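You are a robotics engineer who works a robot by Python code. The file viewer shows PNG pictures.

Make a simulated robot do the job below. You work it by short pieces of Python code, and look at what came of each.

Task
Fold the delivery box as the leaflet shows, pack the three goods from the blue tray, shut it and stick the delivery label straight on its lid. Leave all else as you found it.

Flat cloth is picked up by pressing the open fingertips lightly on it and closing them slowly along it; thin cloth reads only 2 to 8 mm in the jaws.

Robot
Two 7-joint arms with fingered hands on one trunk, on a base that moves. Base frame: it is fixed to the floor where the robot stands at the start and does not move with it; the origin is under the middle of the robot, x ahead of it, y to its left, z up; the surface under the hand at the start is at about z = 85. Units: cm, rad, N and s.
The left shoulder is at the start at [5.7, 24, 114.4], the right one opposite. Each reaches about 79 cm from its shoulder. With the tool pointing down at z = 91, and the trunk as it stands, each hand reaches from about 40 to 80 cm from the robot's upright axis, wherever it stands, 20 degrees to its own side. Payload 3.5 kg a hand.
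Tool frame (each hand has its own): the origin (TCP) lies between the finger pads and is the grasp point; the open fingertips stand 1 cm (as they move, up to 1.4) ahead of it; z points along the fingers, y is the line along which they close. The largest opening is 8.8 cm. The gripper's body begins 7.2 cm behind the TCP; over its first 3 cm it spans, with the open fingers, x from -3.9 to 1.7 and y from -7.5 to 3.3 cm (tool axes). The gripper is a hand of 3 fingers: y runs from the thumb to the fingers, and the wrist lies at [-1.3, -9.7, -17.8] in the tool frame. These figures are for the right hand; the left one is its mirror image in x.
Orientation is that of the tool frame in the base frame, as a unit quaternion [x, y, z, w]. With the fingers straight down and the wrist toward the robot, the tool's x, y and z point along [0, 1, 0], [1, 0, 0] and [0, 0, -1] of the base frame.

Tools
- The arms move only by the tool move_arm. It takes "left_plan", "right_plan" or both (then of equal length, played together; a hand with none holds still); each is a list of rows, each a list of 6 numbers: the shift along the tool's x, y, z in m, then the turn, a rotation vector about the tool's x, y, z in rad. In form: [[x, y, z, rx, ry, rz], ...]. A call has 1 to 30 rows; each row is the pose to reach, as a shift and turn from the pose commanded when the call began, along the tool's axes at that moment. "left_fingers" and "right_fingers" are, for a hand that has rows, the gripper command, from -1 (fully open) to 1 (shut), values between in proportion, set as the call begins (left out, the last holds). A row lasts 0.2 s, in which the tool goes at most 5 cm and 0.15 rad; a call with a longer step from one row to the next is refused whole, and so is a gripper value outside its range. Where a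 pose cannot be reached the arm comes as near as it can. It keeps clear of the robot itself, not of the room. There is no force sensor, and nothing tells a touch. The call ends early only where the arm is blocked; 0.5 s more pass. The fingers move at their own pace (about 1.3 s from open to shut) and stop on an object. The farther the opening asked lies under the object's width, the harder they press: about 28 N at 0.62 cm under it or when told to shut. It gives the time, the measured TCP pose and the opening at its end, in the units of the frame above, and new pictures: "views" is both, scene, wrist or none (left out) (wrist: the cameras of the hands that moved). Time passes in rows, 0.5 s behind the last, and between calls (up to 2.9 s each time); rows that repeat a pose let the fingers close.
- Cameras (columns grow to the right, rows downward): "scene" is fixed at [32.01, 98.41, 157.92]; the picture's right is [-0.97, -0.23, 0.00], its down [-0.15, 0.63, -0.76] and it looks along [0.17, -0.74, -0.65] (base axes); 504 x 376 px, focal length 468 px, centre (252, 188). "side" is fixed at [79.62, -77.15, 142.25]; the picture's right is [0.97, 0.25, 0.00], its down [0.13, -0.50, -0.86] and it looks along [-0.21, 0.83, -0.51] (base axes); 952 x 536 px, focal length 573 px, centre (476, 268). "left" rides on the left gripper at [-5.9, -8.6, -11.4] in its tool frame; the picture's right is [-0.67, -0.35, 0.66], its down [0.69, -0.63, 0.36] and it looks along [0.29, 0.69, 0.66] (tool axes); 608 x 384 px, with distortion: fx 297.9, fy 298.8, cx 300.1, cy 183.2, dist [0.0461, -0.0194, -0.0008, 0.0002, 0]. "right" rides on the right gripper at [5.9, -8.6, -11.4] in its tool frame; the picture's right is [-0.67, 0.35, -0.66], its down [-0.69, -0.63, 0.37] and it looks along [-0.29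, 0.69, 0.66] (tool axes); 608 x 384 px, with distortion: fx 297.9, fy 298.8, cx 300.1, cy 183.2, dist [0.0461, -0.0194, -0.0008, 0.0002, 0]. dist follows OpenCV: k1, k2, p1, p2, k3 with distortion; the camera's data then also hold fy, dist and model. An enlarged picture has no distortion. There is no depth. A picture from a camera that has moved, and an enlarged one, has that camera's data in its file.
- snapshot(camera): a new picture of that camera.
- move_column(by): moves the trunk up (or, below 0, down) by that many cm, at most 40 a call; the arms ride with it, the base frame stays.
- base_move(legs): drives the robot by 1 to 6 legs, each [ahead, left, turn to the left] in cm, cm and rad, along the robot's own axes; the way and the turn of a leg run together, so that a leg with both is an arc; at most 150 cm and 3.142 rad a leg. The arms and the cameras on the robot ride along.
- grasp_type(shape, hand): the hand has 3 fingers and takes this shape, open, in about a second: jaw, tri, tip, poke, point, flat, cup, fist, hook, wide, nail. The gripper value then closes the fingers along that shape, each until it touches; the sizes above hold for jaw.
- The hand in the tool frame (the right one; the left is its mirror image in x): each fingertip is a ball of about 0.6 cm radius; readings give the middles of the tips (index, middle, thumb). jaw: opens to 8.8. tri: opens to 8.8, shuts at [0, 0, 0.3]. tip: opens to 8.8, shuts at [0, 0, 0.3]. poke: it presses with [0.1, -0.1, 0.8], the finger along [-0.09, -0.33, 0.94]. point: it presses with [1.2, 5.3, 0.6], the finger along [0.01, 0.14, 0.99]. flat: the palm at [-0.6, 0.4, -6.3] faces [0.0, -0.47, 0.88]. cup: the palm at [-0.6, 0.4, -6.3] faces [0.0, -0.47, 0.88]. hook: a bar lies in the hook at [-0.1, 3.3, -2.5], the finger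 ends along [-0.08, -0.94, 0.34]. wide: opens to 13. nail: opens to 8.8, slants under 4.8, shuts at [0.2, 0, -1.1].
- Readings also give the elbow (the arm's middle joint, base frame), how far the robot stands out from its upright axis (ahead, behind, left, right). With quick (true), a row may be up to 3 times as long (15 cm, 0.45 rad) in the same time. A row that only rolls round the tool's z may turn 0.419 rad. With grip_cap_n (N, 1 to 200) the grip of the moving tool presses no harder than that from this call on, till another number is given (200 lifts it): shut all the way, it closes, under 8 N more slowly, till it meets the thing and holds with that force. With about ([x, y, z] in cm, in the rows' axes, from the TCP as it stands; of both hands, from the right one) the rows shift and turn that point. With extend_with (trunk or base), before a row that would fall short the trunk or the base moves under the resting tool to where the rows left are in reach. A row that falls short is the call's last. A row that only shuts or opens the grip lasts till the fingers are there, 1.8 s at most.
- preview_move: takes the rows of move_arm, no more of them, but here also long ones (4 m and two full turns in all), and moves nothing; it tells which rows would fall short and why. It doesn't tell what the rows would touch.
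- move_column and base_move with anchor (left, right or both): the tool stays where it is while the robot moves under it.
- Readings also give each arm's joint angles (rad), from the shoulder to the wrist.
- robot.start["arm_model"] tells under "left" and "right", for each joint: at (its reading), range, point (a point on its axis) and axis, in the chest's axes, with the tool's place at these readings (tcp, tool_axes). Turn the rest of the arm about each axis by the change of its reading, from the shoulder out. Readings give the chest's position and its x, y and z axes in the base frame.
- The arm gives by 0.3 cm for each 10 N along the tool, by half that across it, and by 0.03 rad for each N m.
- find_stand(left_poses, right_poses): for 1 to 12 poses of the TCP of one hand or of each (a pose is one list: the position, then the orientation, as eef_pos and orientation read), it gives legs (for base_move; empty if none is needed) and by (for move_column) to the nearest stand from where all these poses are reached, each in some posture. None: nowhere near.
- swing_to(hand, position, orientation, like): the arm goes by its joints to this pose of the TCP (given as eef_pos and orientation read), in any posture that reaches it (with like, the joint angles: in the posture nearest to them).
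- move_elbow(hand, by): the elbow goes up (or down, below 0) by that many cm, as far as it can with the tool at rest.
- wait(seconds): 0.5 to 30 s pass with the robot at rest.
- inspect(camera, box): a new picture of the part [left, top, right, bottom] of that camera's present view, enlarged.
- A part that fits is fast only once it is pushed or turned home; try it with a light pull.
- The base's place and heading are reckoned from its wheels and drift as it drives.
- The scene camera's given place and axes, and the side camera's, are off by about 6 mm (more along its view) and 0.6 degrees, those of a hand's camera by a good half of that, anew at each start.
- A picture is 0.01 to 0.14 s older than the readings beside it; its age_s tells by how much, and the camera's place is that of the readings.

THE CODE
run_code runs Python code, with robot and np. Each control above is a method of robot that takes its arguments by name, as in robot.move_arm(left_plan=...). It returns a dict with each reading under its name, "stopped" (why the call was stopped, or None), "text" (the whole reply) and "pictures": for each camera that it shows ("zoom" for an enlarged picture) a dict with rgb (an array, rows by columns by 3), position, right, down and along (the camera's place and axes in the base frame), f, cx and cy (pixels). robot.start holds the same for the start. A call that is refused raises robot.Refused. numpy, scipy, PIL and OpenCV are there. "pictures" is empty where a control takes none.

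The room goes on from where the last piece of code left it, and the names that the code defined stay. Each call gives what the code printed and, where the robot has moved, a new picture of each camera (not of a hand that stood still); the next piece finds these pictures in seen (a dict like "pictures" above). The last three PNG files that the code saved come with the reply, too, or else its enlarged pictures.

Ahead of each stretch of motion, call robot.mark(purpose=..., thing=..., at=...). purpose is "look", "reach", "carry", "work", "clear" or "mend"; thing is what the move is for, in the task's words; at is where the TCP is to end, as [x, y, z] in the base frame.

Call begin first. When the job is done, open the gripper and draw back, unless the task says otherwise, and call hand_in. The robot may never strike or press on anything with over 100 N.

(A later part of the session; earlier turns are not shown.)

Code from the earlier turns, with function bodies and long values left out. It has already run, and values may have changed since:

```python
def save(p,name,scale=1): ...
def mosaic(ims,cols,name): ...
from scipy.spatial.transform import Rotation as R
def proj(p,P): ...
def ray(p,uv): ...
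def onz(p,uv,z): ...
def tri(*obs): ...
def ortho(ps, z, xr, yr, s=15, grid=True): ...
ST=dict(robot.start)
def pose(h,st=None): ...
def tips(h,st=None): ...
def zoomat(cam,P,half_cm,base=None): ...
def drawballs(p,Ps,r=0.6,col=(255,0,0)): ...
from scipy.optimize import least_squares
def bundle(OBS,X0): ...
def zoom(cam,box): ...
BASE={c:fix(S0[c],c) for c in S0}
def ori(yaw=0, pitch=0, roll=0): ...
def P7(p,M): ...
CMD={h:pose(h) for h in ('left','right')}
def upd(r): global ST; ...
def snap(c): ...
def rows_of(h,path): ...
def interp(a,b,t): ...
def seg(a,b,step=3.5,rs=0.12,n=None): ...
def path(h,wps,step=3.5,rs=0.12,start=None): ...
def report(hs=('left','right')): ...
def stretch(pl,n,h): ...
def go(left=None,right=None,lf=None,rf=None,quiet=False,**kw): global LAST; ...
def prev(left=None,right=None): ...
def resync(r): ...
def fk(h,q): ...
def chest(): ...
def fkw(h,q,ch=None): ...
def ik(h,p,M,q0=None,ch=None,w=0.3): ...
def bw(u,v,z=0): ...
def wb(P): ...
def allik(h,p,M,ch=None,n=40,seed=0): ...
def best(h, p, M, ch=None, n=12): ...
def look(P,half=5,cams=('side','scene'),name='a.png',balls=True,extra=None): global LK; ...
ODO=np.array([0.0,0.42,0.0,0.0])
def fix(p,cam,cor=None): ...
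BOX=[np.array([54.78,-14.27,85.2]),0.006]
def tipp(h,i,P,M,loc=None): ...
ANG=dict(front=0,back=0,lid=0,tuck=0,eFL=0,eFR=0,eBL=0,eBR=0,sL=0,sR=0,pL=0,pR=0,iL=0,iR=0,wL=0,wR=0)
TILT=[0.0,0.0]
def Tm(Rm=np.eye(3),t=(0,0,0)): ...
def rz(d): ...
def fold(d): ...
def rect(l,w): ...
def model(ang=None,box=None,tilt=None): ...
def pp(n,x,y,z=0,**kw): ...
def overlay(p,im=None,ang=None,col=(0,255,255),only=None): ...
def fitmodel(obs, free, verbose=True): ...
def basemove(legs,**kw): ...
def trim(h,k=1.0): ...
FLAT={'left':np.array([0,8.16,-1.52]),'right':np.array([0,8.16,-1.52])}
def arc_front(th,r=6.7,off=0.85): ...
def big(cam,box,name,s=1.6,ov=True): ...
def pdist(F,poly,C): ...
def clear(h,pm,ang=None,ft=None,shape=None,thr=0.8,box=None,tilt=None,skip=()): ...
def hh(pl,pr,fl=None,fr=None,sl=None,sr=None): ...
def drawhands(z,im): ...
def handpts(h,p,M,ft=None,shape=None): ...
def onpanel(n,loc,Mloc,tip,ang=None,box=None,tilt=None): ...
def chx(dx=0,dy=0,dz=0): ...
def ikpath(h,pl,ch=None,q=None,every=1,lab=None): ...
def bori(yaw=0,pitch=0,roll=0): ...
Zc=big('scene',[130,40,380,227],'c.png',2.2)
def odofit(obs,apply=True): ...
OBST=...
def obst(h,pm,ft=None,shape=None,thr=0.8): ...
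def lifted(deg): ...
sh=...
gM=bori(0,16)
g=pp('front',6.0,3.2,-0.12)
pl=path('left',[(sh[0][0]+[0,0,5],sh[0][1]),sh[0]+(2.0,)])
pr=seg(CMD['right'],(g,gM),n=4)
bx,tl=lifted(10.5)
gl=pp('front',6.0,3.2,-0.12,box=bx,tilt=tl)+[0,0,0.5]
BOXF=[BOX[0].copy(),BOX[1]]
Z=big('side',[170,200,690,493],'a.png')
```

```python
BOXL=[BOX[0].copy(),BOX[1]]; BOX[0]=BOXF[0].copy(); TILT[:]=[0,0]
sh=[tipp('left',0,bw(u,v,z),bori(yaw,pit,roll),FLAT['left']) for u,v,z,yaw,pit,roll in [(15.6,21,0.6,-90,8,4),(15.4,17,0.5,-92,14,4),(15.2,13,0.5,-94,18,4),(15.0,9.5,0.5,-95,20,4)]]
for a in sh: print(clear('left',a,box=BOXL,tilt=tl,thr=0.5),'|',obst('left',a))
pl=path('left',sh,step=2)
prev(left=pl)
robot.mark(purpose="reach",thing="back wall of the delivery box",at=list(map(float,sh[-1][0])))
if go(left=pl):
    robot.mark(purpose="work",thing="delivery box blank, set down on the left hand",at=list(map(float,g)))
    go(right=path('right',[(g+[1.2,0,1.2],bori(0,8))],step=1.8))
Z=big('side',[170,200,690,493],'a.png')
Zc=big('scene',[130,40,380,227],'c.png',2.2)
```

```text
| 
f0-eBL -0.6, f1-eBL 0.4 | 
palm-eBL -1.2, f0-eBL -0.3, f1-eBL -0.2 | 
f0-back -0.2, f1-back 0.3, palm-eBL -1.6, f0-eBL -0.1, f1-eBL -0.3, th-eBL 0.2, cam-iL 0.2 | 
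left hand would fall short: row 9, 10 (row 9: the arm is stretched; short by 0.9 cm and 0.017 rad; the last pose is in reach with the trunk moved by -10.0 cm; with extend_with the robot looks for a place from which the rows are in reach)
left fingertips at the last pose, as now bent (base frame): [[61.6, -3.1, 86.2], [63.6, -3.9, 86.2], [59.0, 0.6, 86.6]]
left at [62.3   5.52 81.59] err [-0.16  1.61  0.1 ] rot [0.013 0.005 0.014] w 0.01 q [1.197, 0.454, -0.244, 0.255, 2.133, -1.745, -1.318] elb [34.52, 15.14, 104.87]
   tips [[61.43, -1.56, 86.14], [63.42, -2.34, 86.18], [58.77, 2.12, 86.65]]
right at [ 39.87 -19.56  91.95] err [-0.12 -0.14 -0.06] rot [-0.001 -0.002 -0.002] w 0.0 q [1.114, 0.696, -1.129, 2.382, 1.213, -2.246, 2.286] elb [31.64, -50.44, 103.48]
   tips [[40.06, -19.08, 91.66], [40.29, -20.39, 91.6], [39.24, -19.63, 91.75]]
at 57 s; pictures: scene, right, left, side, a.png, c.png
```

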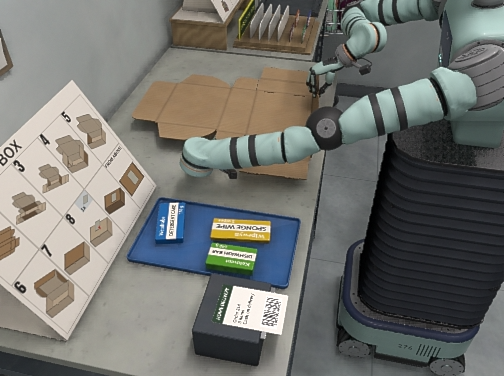

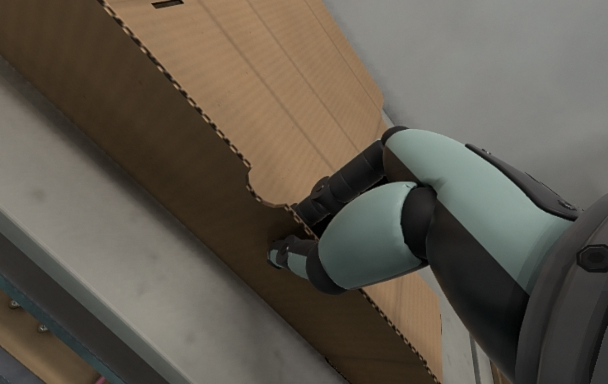

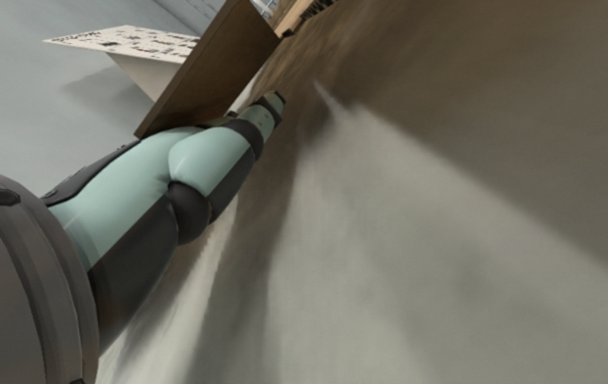

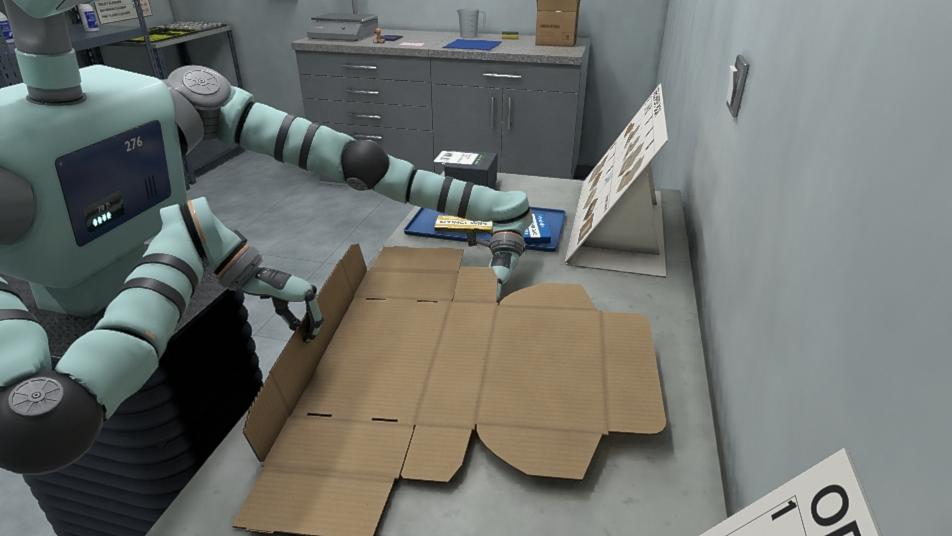

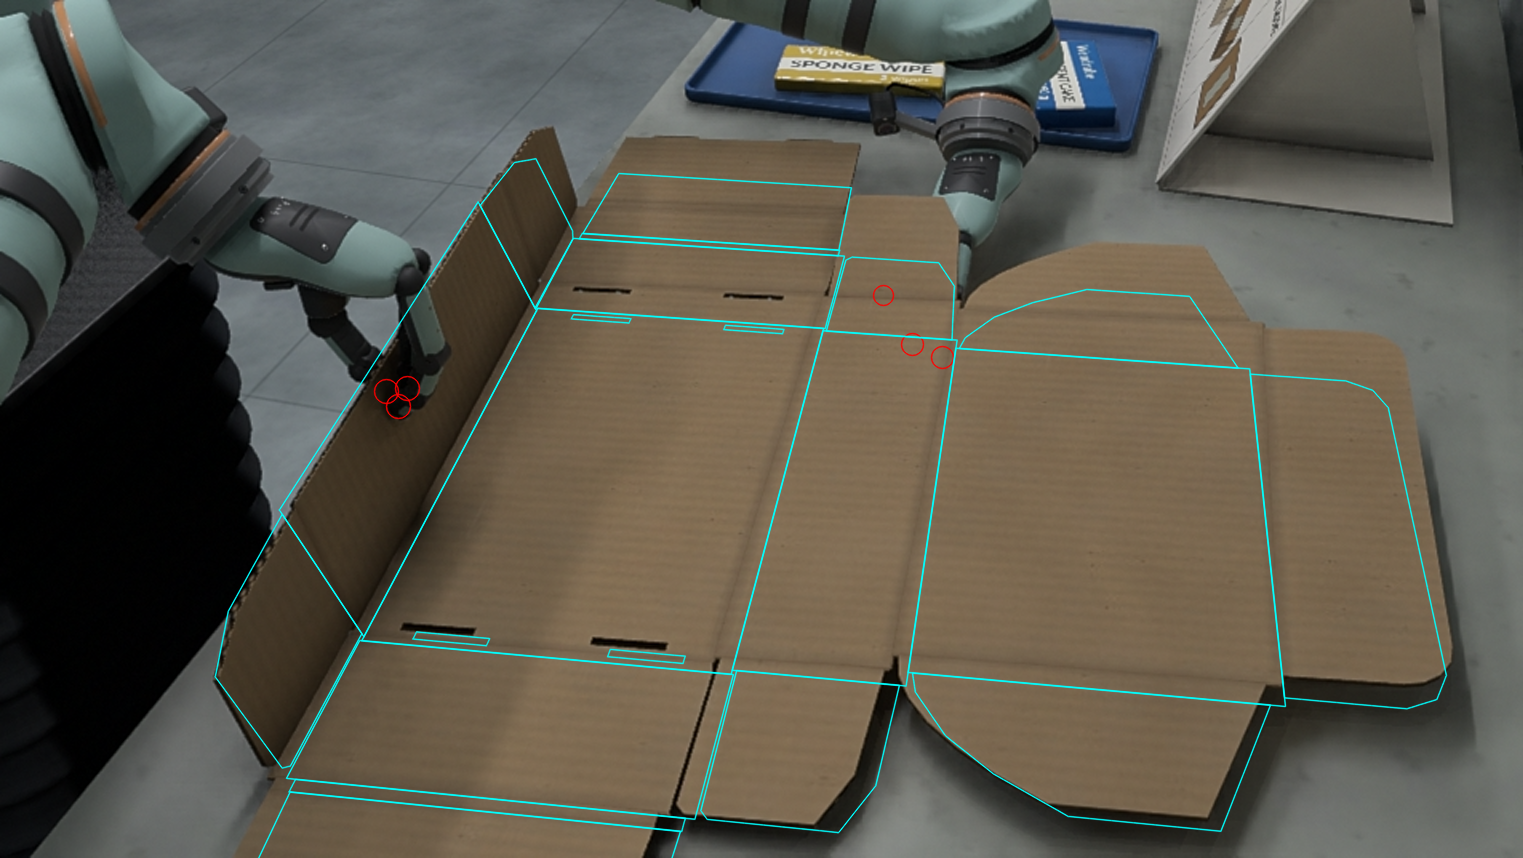

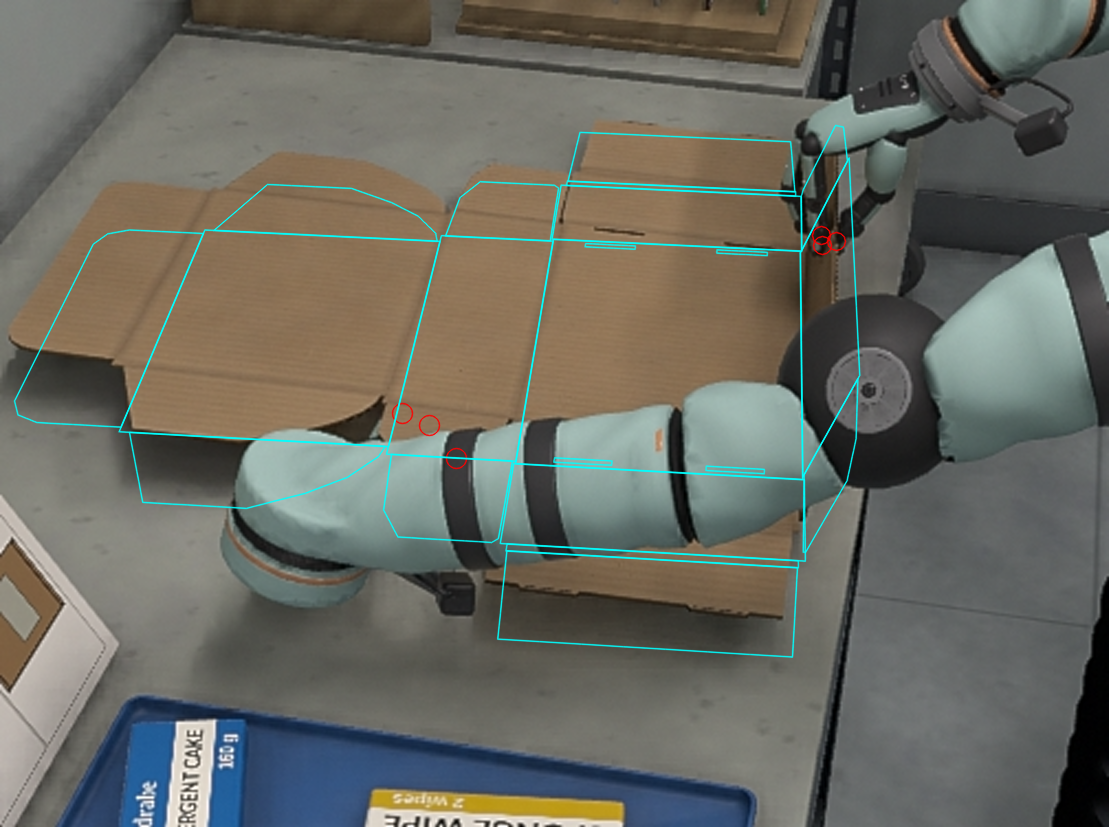

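```python
trim('left')
_go=go
def go(left=None,right=None,lf=None,rf=None,quiet=False,**kw):
    pl={'left':left,'right':right}; pl={h:v for h,v in pl.items() if v}
    n=max(len(v) for v in pl.values())
    pl={h:stretch(v,n,h) for h,v in pl.items()}
    nc=int(np.ceil(n/30)); per=int(np.ceil(n/nc))
    global LAST
    for i in range(0,n,per):
        a=dict(kw)
        for h,v in pl.items(): a[h+'_plan']=rows_of(h,v[i:i+per])
        if lf is not None and 'left' in pl: a['left_fingers']=float(lf)
        if rf is not None and 'right' in pl: a['right_fingers']=float(rf)
        r=robot.move_arm(**a); upd(r); LAST=r
        odd=[l for l in r['text'].split('\n') if not l.startswith(('t:','left_','right_','trunk travel','robot x','stands out','chest '))]
        if odd: print('NOTE',odd)
        if r['stopped'] or any('short' in l for l in odd):
            print('STOPPED',r['stopped'])
            for h in pl: CMD[h]=pose(h)
            report(pl.keys()); return False
        for h,v in pl.items(): CMD[h]=v[i:i+per][-1]
    if not quiet: report(pl.keys())
    return True
def ok(left=None,right=None):
    r=prev(left=left,right=right); return 'fall short' not in r['text']
robot.mark(purpose="clear",thing="front wall of the delivery box",at=[44,-26,99])
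p,M=CMD['right']
pr=[(p,M),(p,M)]+path('right',[(p+[0,0,4.5],M,1.6),([44,-27,99],bori(40,5))])
if ok(right=pr): go(right=pr,rf=0.2,grip_cap_n=200)
r=robot.grasp_type(shape="flat",hand="right"); upd(r)
r=basemove([[3.5,0,0]],anchor='left'); trim('left');trim('right')
Z=big('side',[170,200,690,493],'a.png')
Zc=big('scene',[130,40,380,227],'c.png',2.2)
```

```text
every row is in reach
right fingertips at the last pose, as now bent (base frame): [[43.8, -26.5, 98.7], [44.8, -27.5, 98.7], [43.6, -27.5, 98.7]]
NOTE ["right joints allow a turn about the tool's z of: [1.396, -1.745]"]
right at [ 43.92 -27.03  99.26] err [-0.08 -0.03  0.26] rot [ 0.002  0.003 -0.002] w 3.46 q [0.922, 1.059, -0.559, 2.244, 1.614, -1.466, 0.81] elb [25.5, -60.7, 106.68]
   tips [[45.13, -24.94, 98.99], [46.14, -25.9, 99.11], [42.31, -28.89, 98.69]]
None [  2.77 -14.72   0.  ]
left at [61.97  5.4  81.7 ] err [-0.32 -0.13  0.12] rot [ 0.002 -0.002  0.002] w 0.01 q [0.888, 0.539, -0.227, 0.871, 2.119, -1.714, -1.028] elb [32.31, 20.04, 97.72]
   tips [[61.11, -1.71, 86.21], [63.06, -2.45, 86.23], [58.44, 1.96, 86.73]]
right at [ 47.35 -26.94  98.96] err [-0.04  0.21 -0.04] rot [ 0.002  0.003 -0.007] w 8.06 q [0.922, 1.058, -0.56, 2.243, 1.613, -1.466, 0.81] elb [28.58, -60.21, 106.47]
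   tips [[51.77, -20.47, 101.74], [53.9, -21.1, 101.39], [47.78, -21.42, 103.37]]
at 65 s; pictures: scene, right, side, a.png, c.png
```

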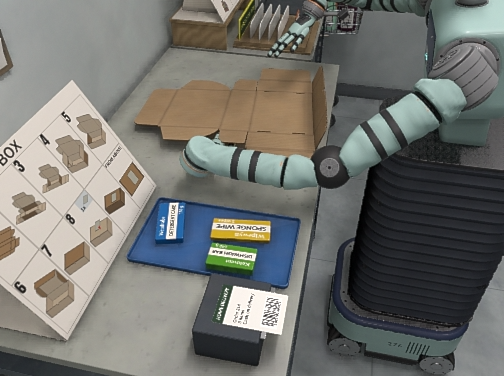

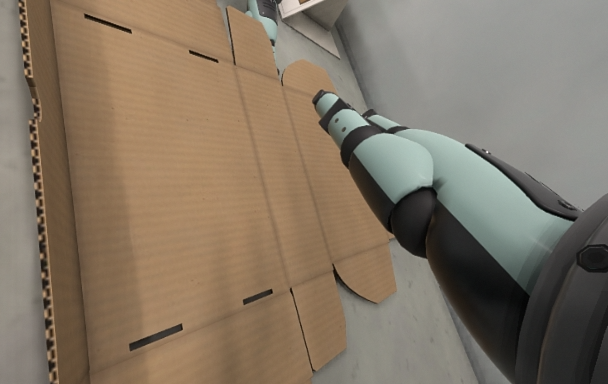

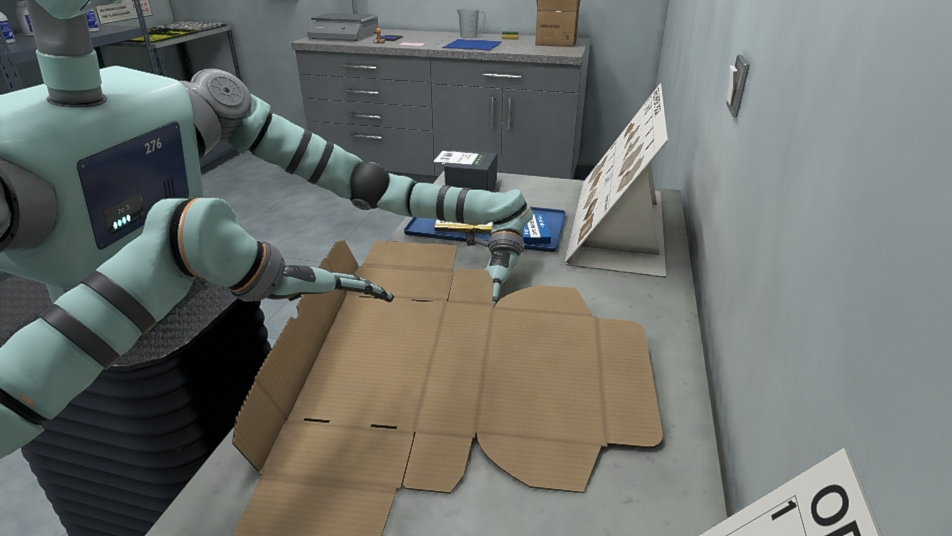

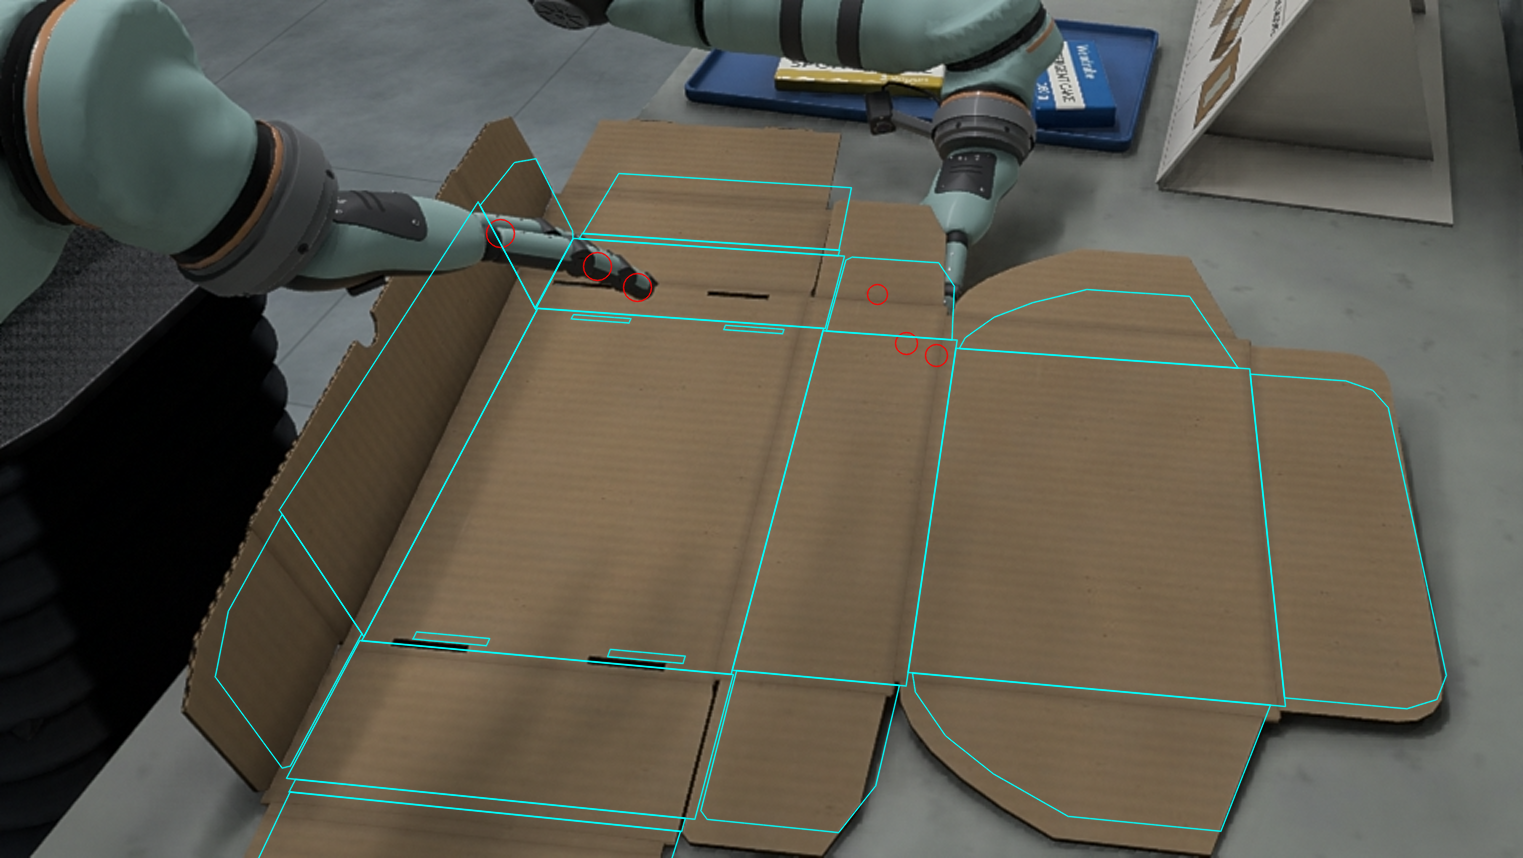

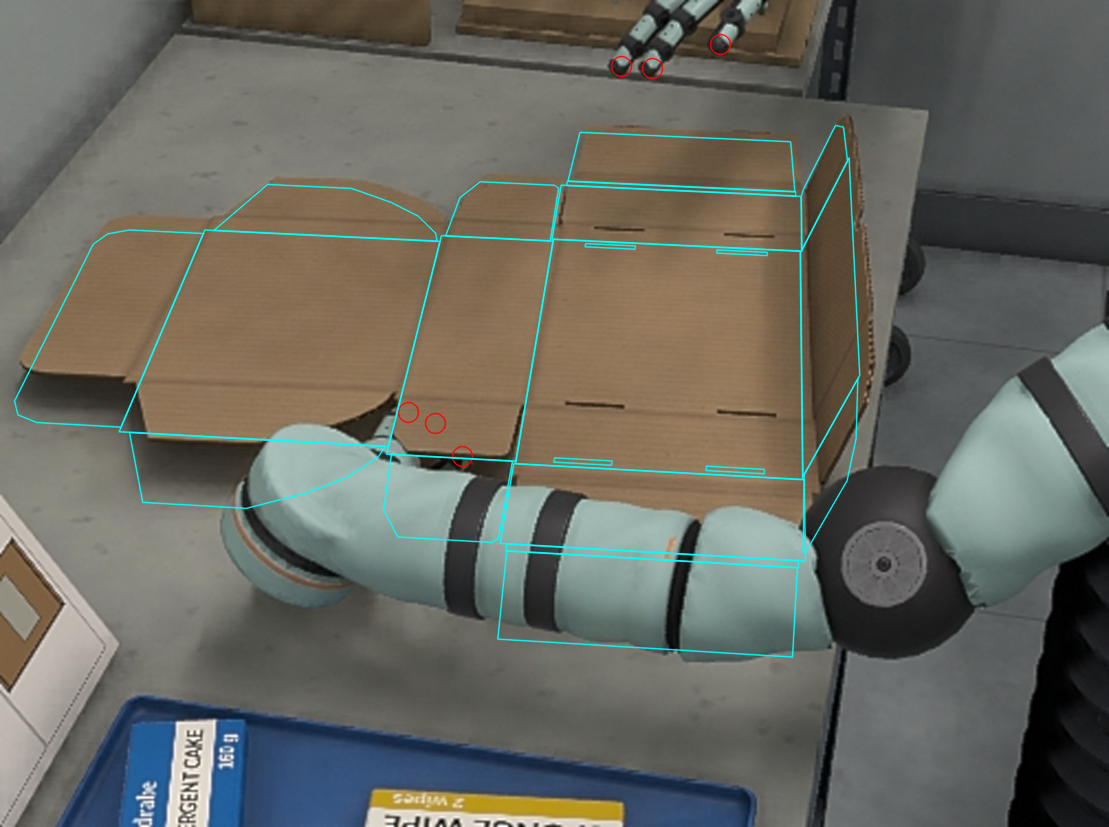

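```python
fitmodel([(Z,np.array(uv),n,c) for uv,n,c in [((431,644),'base',(-4.6,-12.95)),((627,663),'base',(4.6,-12.95)),((738,295),'base',(4.6,12.95)),((1212,854),'wR',(7,13.6)),((823,854),'eBR',(8.1,6.05)),((841,133),'iL',(7.8,-8)),((601,119),'iL',(7.8,8)),((1189,258),'wL',(7,-13.6)),((931,205),'eBL',(8.1,-6.05))]]+
 [(Zc,np.array(uv),n,c) for uv,n,c in [((595,405),'base',(4.6,12.95)),((747,413),'base',(-4.6,12.95)),((619,229),'base',(4.6,-12.95)),((749,236),'base',(-4.6,-12.95)),((148,435),'wL',(7,-13.6))]],['xy','z','yaw','tilt','back','lid','eBL','sR'])
print(wb(tips('left')))
BOXT=[BOX[0].copy(),BOX[1]]; TLT=list(TILT); ANGT=dict(ANG)
```

```text
BOX [array([ 48.725, -16.049,  87.209]), np.float64(0.13867050125055289)] tilt [0.1 5.6] {'back': 1.1, 'lid': -2.5, 'eBL': 6.1, 'sR': 0.0} res [-0.05  0.06  0.05  0.01  0.08  0.02 -0.08  0.02 -0.03  0.03  0.   -0.01 -0.    0.02 -0.02 -0.14 -0.06  0.   -0.12 -0.02 -0.02  0.02 -0.03 -0.03  0.07 -0.06
 -0.01  0.1 ]
[[14.245 12.493 -1.002]
 [16.073 11.488 -0.983]
 [12.108 16.494 -0.478]]
at 65 s; pictures: none, as the robot has not moved
```

```python
BOX[0]=np.array([48.72,-15.9,85.2]); TILT[:]=[0,0]; ANG.update(back=0,lid=0,eBL=0)
MH=bori(90,16,-3)
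def rhold(z,v=0.0,u=-1.2): return tipp('right',0,bw(u,v,z),MH,FLAT['right'])
pr1=path('right',[rhold(9),rhold(3.4)+(2.5,),rhold(1.7)+(0.9,)])
for a in pr1[-6:]: print(clear('right',a,ANGT,box=BOXT,tilt=TLT,thr=0.6))
print('full',clear('right',rhold(-0.3),thr=0.6))
def lpin(t,d,s,r=6.3,v=9.5,off=-0.95): return onpanel('back',(r,v,off),ori(-90+d,28-s),FLAT['left'],{'back':t})
pl2=[lpin(16,-3,7,v=10.5),lpin(21,-5,5,v=9.7),lpin(28,-8,2),lpin(36,-11,0)]
pl2=path('left',pl2,rs=0.14)
pr2=seg(pr1[-1],rhold(-1.0),n=len(pl2))
for t,a in zip((16,21,28,36),[lpin(16,-3,7,v=10.5),lpin(21,-5,5,v=9.7),lpin(28,-8,2),lpin(36,-11,0)]): print(t,clear('left',a,{'back':t},thr=0.2))
print(len(pl2), wb(pl2[0][0]-CMD['left'][0]+BOX[0]))
if ok(right=pr1) and ok(left=pl2):
    robot.mark(purpose="reach",thing="floor of the delivery box",at=list(map(float,pr1[-1][0])))
    if go(right=pr1):
        robot.mark(purpose="work",thing="back wall of the delivery box",at=list(map(float,pl2[-1][0])))
        go(left=pl2,right=pr2)
ANG['back']=36
Z=big('side',[170,150,690,443],'a.png')
Zc=big('scene',[130,20,380,207],'c.png',2.2)
```

```text
tip0-base 0.4, tip1-base 0.3
f0-base 0.2, tip0-base -0.4, f1-base -0.2, tip1-base -0.6
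full f0-base 0.2, tip0-base -0.5, f1-base -0.2, tip1-base -0.5, th-base 0.5, tip2-base 0.4, f0-table 0.4, f1-table 0.1
16 f0-back -0.5, tip0-back -0.4, f1-back -0.7, tip1-back -0.3, f1-lid -0.1, f1-eBL 0.0, th-eBL -0.5, tip2-eBL -0.5
21 f0-back -0.6, tip0-back -0.4, f1-back -0.7, tip1-back -0.3, tip2-back 0.2, f1-lid -0.1, palm-eBL 0.0, f1-eBL 0.1, th-eBL -0.9, tip2-eBL -0.6
28 f0-back -0.6, tip0-back -0.4, f1-back -0.7, tip1-back -0.4, tip2-back 0.2, f1-lid -0.2, palm-eBL -0.4, f0-eBL 0.2, f1-eBL 0.0, th-eBL -1.2, tip2-eBL -0.6, f1-wL -0.0
36 f0-back -0.7, tip0-back -0.4, f1-back -0.7, tip1-back -0.4, f1-lid -0.3, palm-eBL -0.7, f0-eBL -0.1, f1-eBL 0.0, th-eBL -1.0, tip2-eBL -0.4, f1-wL -0.2
6 [ 0.227 -0.85   0.125]
every row is in reach
right fingertips at the last pose, as now bent (base frame): [[46.5, -16.5, 87.5], [48.3, -15.3, 87.3], [44.6, -20.4, 88.3]]
every row is in reach
left fingertips at the last pose, as now bent (base frame): [[60.5, -4.1, 88.0], [62.0, -5.2, 89.0], [58.5, -0.1, 87.1]]
NOTE ["right joints allow a turn about the tool's z of: [2.618, -3.491]"]
right at [ 48.69 -23.25  83.16] err [-0.06  0.14 -0.03] rot [ 0.003 -0.002 -0.007] w 8.06 q [0.695, 0.667, -0.555, 1.62, 2.065, -1.45, -0.728] elb [27.12, -53.55, 95.34]
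   tips [[46.47, -16.4, 87.32], [48.31, -15.19, 87.3], [44.59, -20.31, 88.13]]
NOTE ["left joints allow a turn about the tool's z of: [6.283, -1.92]", "right joints allow a turn about the tool's z of: [2.443, -3.316]"]
left at [64.77  2.43 84.38] err [ 0.07  0.07 -0.3 ] rot [ 0.003 -0.002 -0.004] w 0.01 q [0.805, 0.468, -0.105, 1.049, 2.016, -1.573, -1.539] elb [30.42, 19.04, 95.35]
   tips [[60.51, -4.12, 87.63], [62.08, -5.09, 88.38], [58.62, -0.05, 86.77]]
right at [ 48.76 -23.35  81.2 ] err [0.01 0.04 0.71] rot [ 0.045 -0.001  0.002] w 0.0 q [0.661, 0.634, -0.543, 1.555, 2.087, -1.447, -0.827] elb [26.19, -52.9, 94.49]
   tips [[46.55, -16.3, 86.3], [48.21, -15.17, 86.4], [44.64, -20.66, 86.29]]
at 69 s; pictures: scene, right, left, side, a.png, c.png
```

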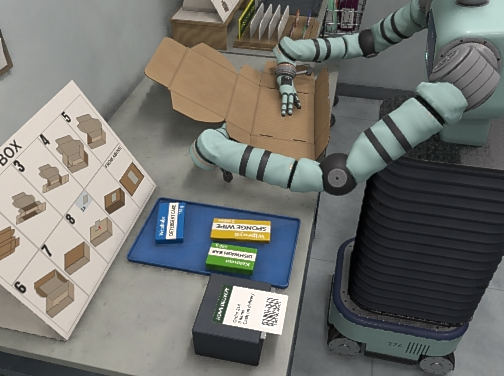

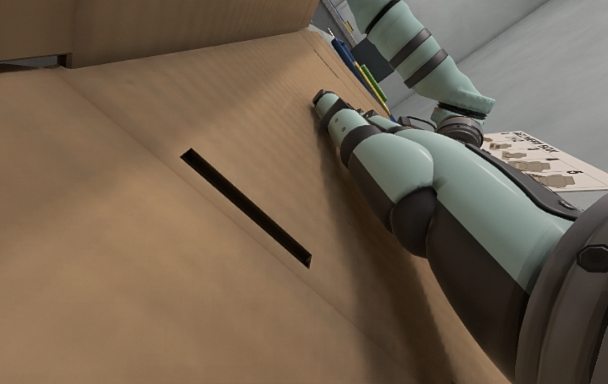

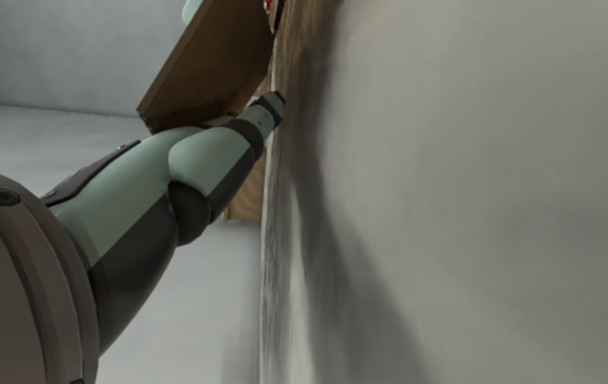

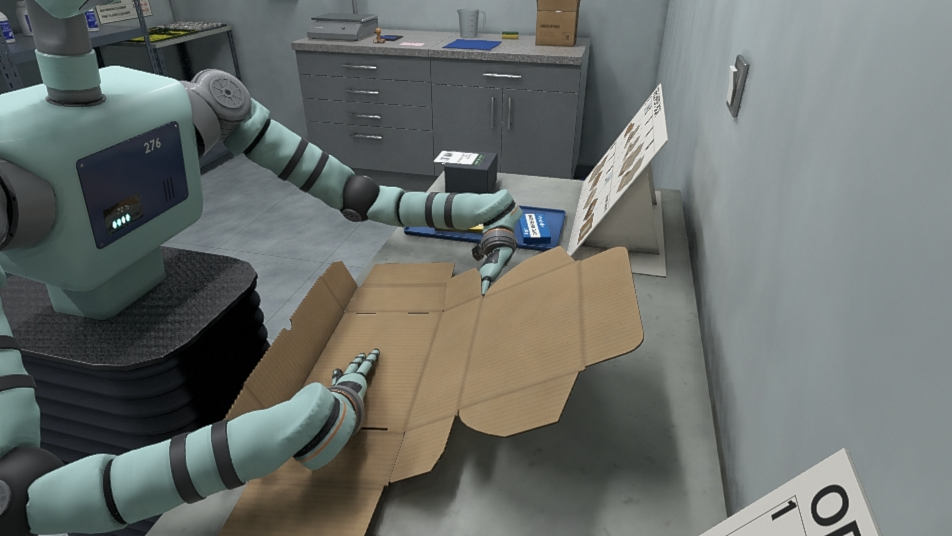

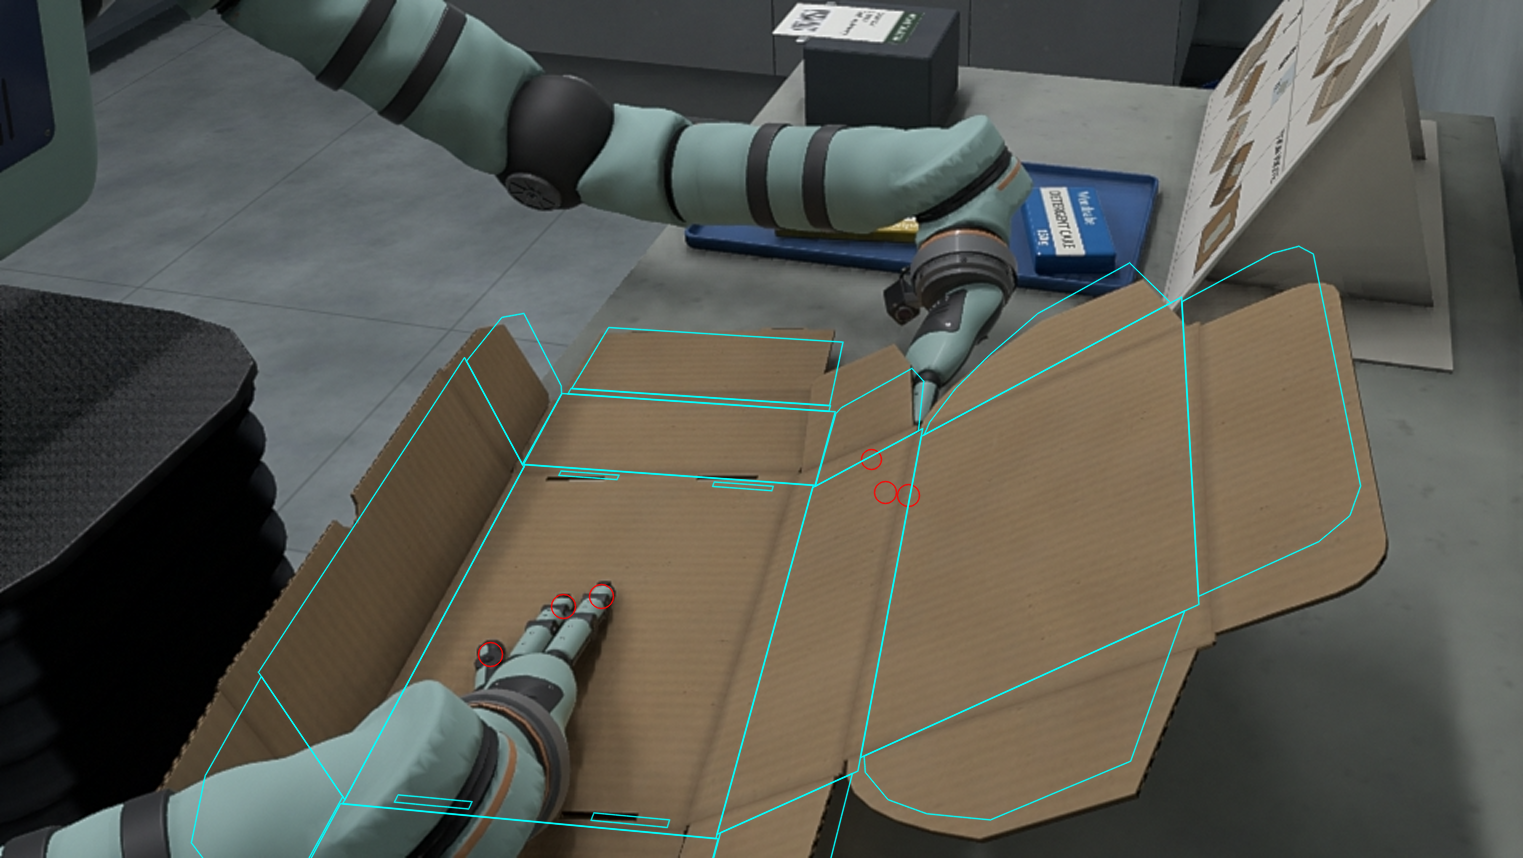

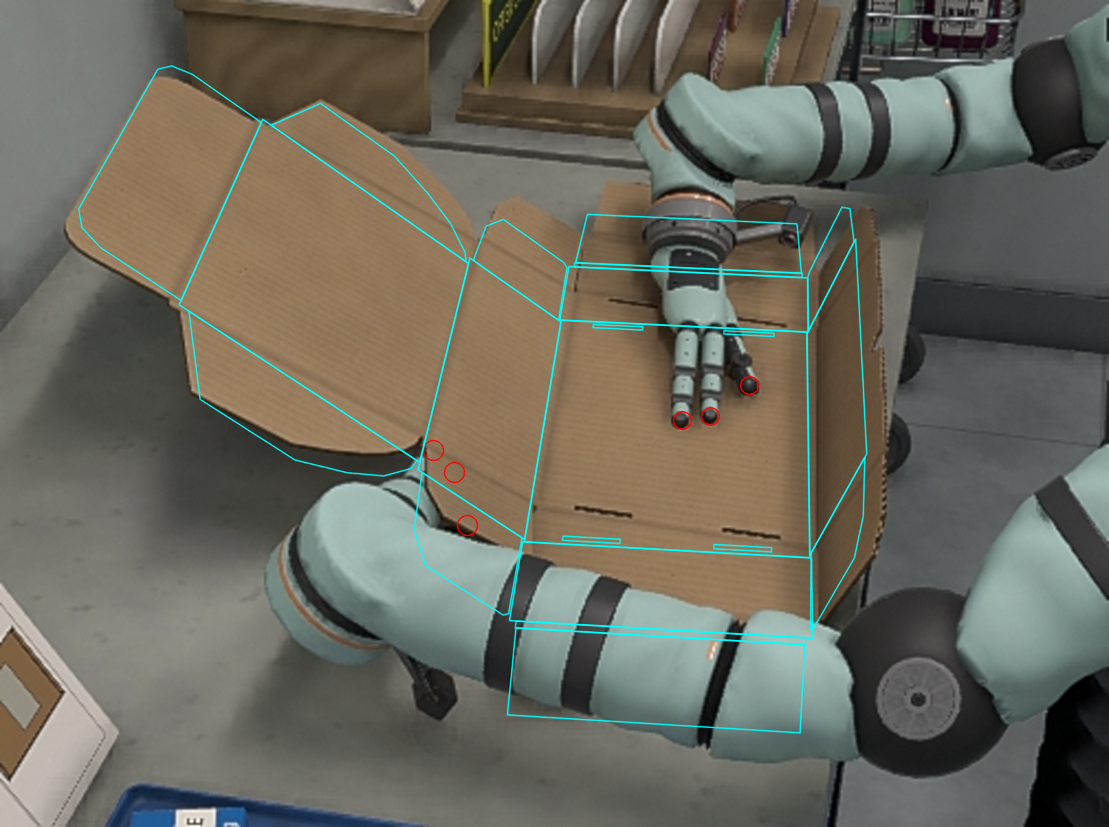

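```python
fitmodel([(Z,np.array(uv),n,c) for uv,n,c in [((728,477),'base',(4.6,12.95)),((577,479),'base',(-4.6,12.95)),((1138,795),'wR',(7,13.6)),((835,330),'iL',(7.8,-8)),((1146,280),'wL',(7,-13.6)),((895,345),'eBL',(8.1,-6.05)),((1215,642),'lid',(16.75,-12.5)),((501,325),'eFL',(8.1,6.05))]]+
 [(Zc,np.array(uv),n,c) for uv,n,c in [((603,512),'base',(4.6,12.95)),((751,533),'base',(-4.6,12.95)),((191,391),'wL',(7,-13.6)),((606,182),'iR',(7.8,8)),((511,198),'eBR',(8.1,6.05))]],['xy','z','yaw','tilt','back','lid','eBL','wL','sR','sL'])
F=model()[0]['back']; print((tips('left')-F[:3,3])@F[:3,:3]); print(wb(tips('right')))
print(ST['left_fingertips'],ST['right_fingertips'])
```

```text
BOX [array([ 48.159, -17.065,  86.089]), np.float64(0.12625257185461972)] tilt [ 6.5 -0. ] {'back': 20.7, 'lid': 3.2, 'eBL': 11.8, 'wL': -0.5, 'sR': 1.3, 'sL': -0.7} res [-0.    0.01 -0.13  0.04  0.07  0.04 -0.04  0.01 -0.06  0.06  0.11 -0.07 -0.01 -0.06  0.16 -0.01 -0.01 -0.07  0.07  0.07  0.01 -0.03 -0.11 -0.02  0.13  0.03]
[[ 4.963 11.29  -1.907]
 [ 6.591 10.124 -1.89 ]
 [ 3.364 15.565 -2.051]]
[[-1.497  0.96   0.208]
 [ 0.289  1.87   0.308]
 [-3.942 -3.128  0.206]]
[[-1.03, 8.14, -2.06], [0.77, 8.78, -1.46], [-3.4, 4.73, -3.96]] [[0.91, 8.55, -2.57], [-0.89, 9.39, -2.28], [3.4, 4.75, -4.0]]
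at 69 s; pictures: none, as the robot has not moved
```

```python
BOX[0]=np.array([48.15,-17.05,85.2]); TILT[:]=[0,0]; ANG.update(lid=0,eBL=0,wL=0,sR=0,sL=0)
def lpin(t,d,s,tilt=0,r=6.3,v=10.2,off=-1.0):
    bx=[BOX[0]+[0,0,8.65*np.sin(np.radians(tilt))],BOX[1]]
    return onpanel('back',(r,v,off),ori(-90+d,28-s),FLAT['left'],{'back':t-tilt},bx,[tilt,0])
wp=[lpin(42,-13,-1,4.5,off=-1.2),lpin(55,-18,-3,4),lpin(70,-22,-4,3),lpin(85,-24,-5,1.5),lpin(100,-26,-5,0)]
pl=path('left',wp,rs=0.13)
pr=path('right',[(CMD['right'][0]+[0,0,-0.3],None)])
print(len(pl))
robot.mark(purpose="work",thing="back wall of the delivery box",at=list(map(float,pl[-1][0])))
if ok(left=pl,right=pr): go(left=pl,right=pr)
ANG['back']=95
Z=big('side',[130,100,730,438],'a.png')
Zc=big('scene',[150,0,400,187],'c.png',2.2)
```

```text
11
every row is in reach
left fingertips at the last pose, as now bent (base frame): [[54.9, -5.1, 90.8], [54.9, -6.7, 92.0], [54.7, -0.5, 90.4]]
right fingertips at the last pose, as now bent (base frame): [[46.4, -16.2, 85.0], [48.2, -15.0, 85.0], [44.6, -20.4, 85.3]]
NOTE ["left joints allow a turn about the tool's z of: [4.712, -1.92]", "right joints allow a turn about the tool's z of: [2.443, -3.316]"]
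left at [59.81  0.16 95.36] err [0.02 0.   0.19] rot [-0.004 -0.005  0.002] w 8.1 q [0.475, 0.394, 0.007, 1.864, 1.592, -1.365, -2.168] elb [21.94, 19.55, 88.89]
   tips [[55.0, -5.19, 90.91], [54.87, -6.87, 92.24], [54.75, -0.65, 90.53]]
right at [ 48.65 -23.16  81.14] err [-0.1   0.23  0.95] rot [0.045 0.004 0.001] w 0.0 q [0.661, 0.628, -0.545, 1.548, 2.082, -1.442, -0.829] elb [26.44, -52.53, 94.08]
   tips [[46.47, -16.35, 85.59], [48.18, -15.27, 85.48], [44.56, -20.47, 86.25]]
at 72 s; pictures: scene, left, side, a.png, c.png
```

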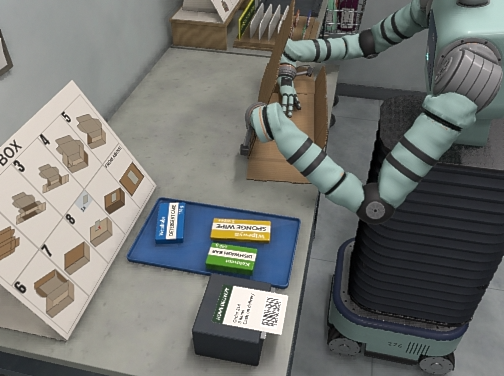

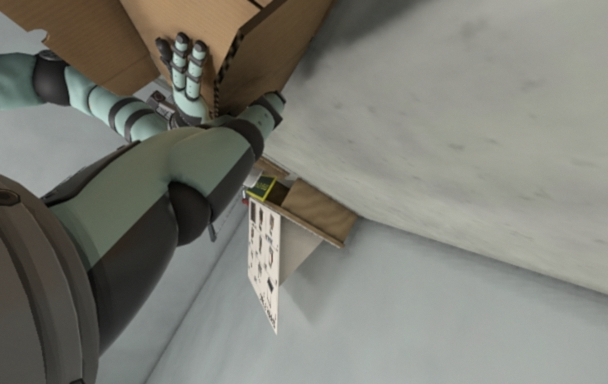

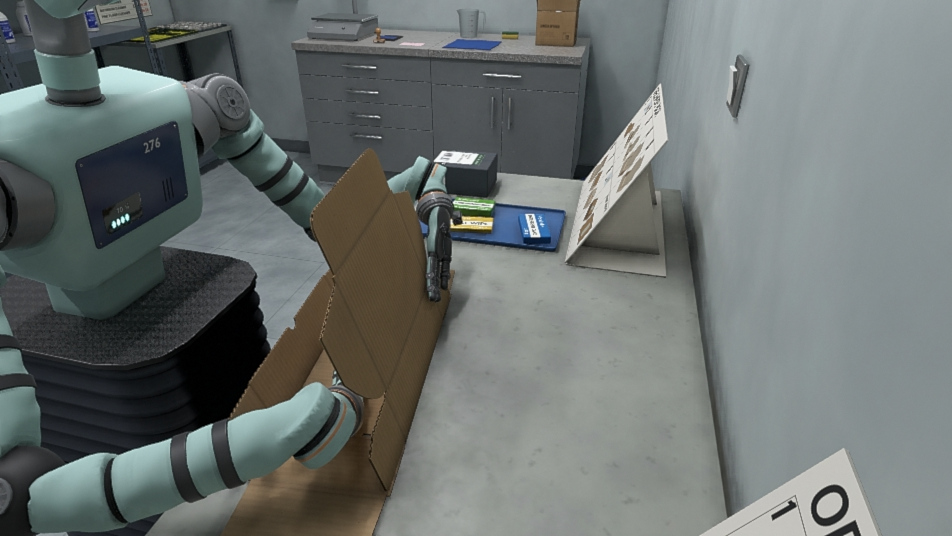

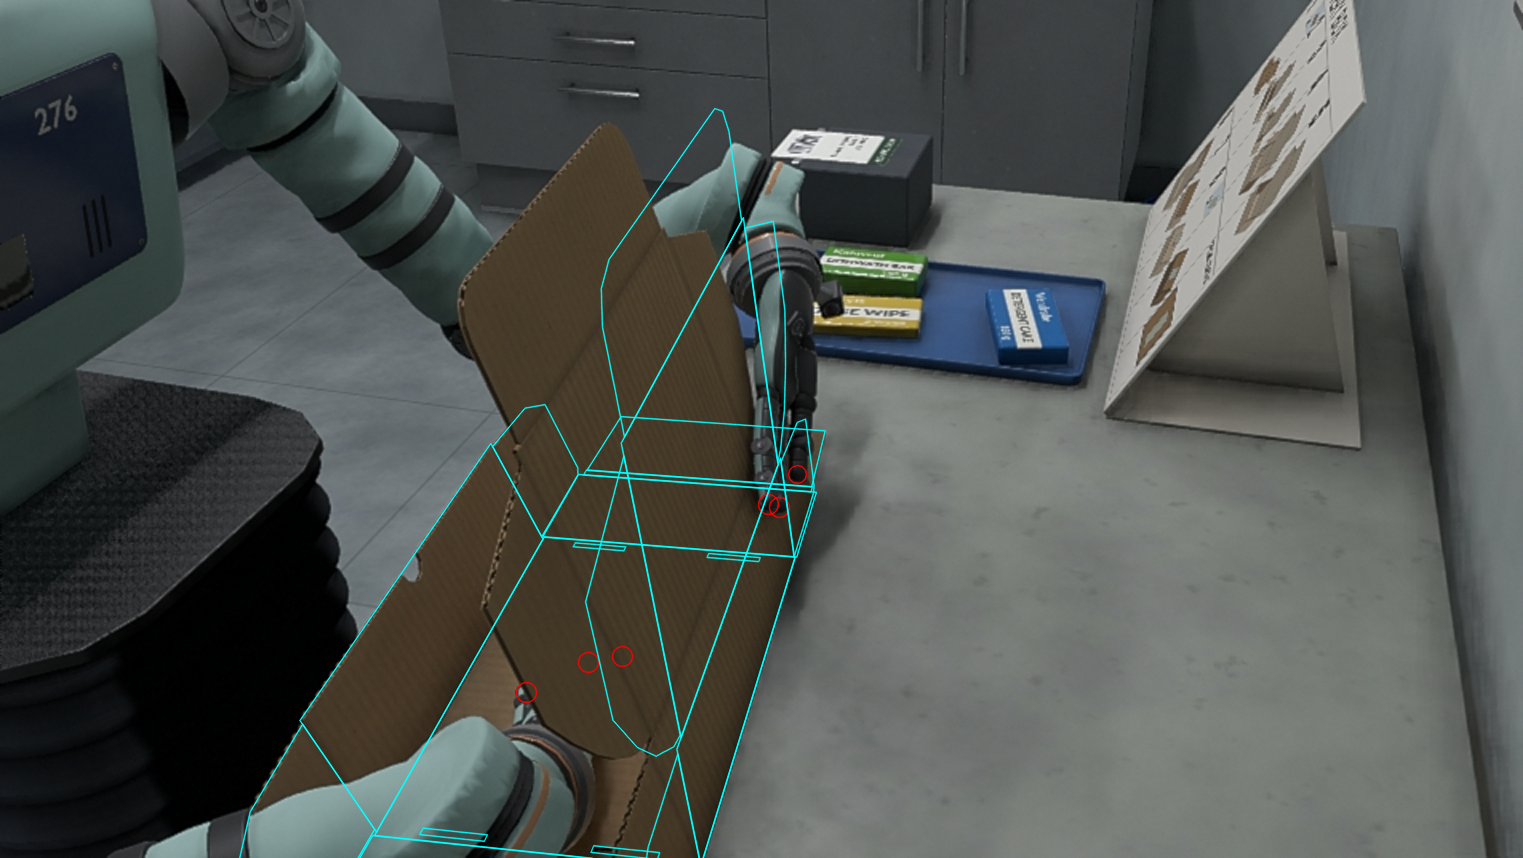

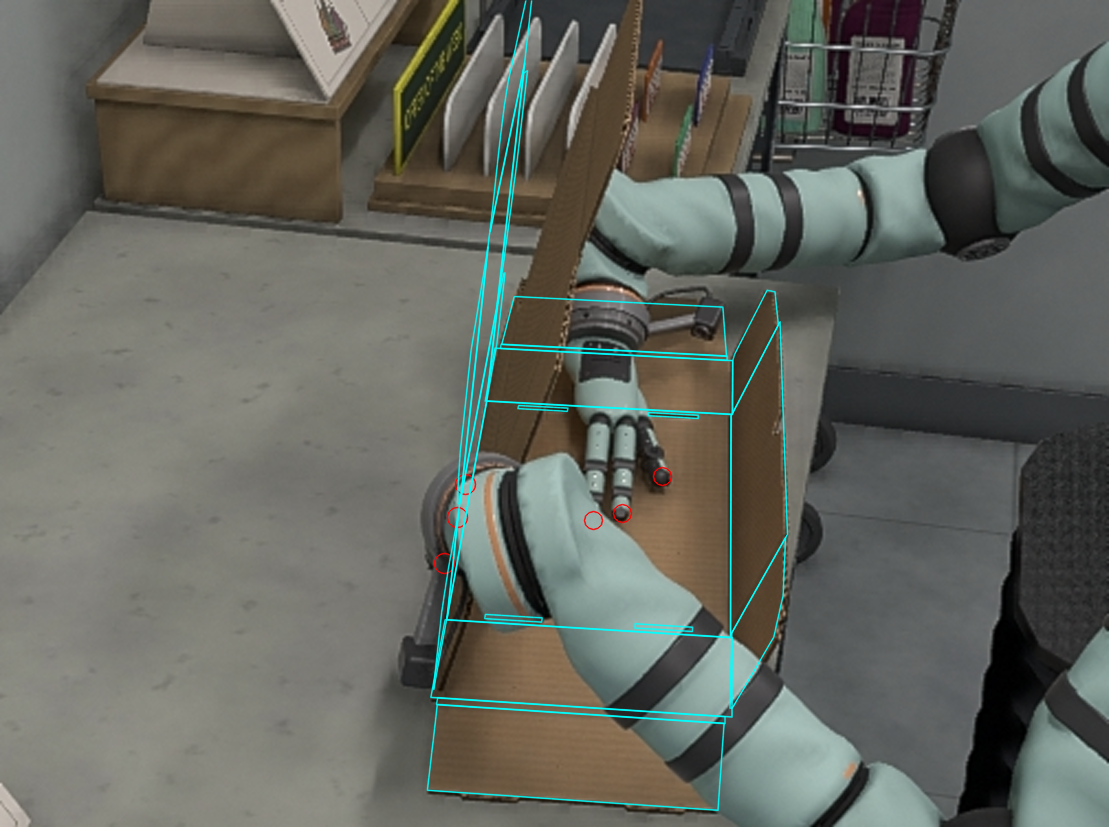

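```python
ANG['back']=104
fitmodel([(Z,np.array(uv),n,c) for uv,n,c in [((483,606),'wR',(7,7.4)),((520,467),'wR',(7,13.6)),((516,445),'lid',(16.75,-12.5)),((708,232),'wL',(7,-13.6)),((301,720),'front',(7.85,13.3))]]+
 [(Zc,np.array(uv),n,c) for uv,n,c in [((429,790),'iL',(7.8,-8)),((718,809),'iL',(7.8,8)),((723,302),'iR',(7.8,-8))]],['xy','yaw','back','lid','wL','wR'])
print(wb(tips('right'))); F=model()[0]['back']; print((tips('left')-F[:3,3])@F[:3,:3])
pR,MR=pose('right'); tipc=tips('right')[:2].mean(0); loc=np.array(ST['right_fingertips'][:2]).mean(0)
for t in (120,128,136): print(t,clear('right',(pR,MR),{'back':t},thr=0.3,skip=['base']))
for dv in (0,-3,-5):
  for yaw,pit in ((90,20),(86,20),(82,21)):
    a=tipp('right',0,tipc+bw(0,dv)-bw(0,0),bori(yaw,pit,-3),loc)
    print(dv,yaw,pit,clear('right',a,{'back':136},thr=0.2,skip=['base']))
```

```text
BOX [array([ 48.218, -17.341,  85.2  ]), np.float64(0.12695904737732835)] tilt [0 0] {'back': 120.7, 'lid': -23.3, 'wL': 2.3, 'wR': 131.4} res [ 1.33 -1.47 -2.04  0.22  0.72  0.77  0.03  0.32 -0.15  0.24 -0.06 -0.17 -0.   -0.12 -0.05  0.25]
[[-1.605  1.2    0.389]
 [ 0.225  2.06   0.278]
 [-4.027 -2.637  1.051]]
[[ 5.109 11.192 -2.587]
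 [ 6.426  9.544 -2.975]
 [ 4.607 15.73  -2.672]]
120 f1-table 0.2
128 cuff-eBR -0.0, f1-table 0.2
136 cuff-back 0.2, cuff-lid 0.2, cuff-eBR -0.8, cuff-wR 0.0, palm-wR -0.2, f1-table 0.2
0 90 20 wrist-eBR 0.1, cuff-eBR -0.7, palm-wR 0.2
0 86 20 cam-eFR -0.5
0 82 21 cam-eFR -1.8, stalk-eFR -0.4
-3 90 20 cuff-eBR -0.6
-3 86 20 cam-eFR -0.5
-3 82 21 cam-eFR -1.8, stalk-eFR -0.4
-5 90 20 cuff-eBR 0.0
-5 86 20 
-5 82 21 cam-eFR -0.8
at 72 s; pictures: none, as the robot has not moved
```

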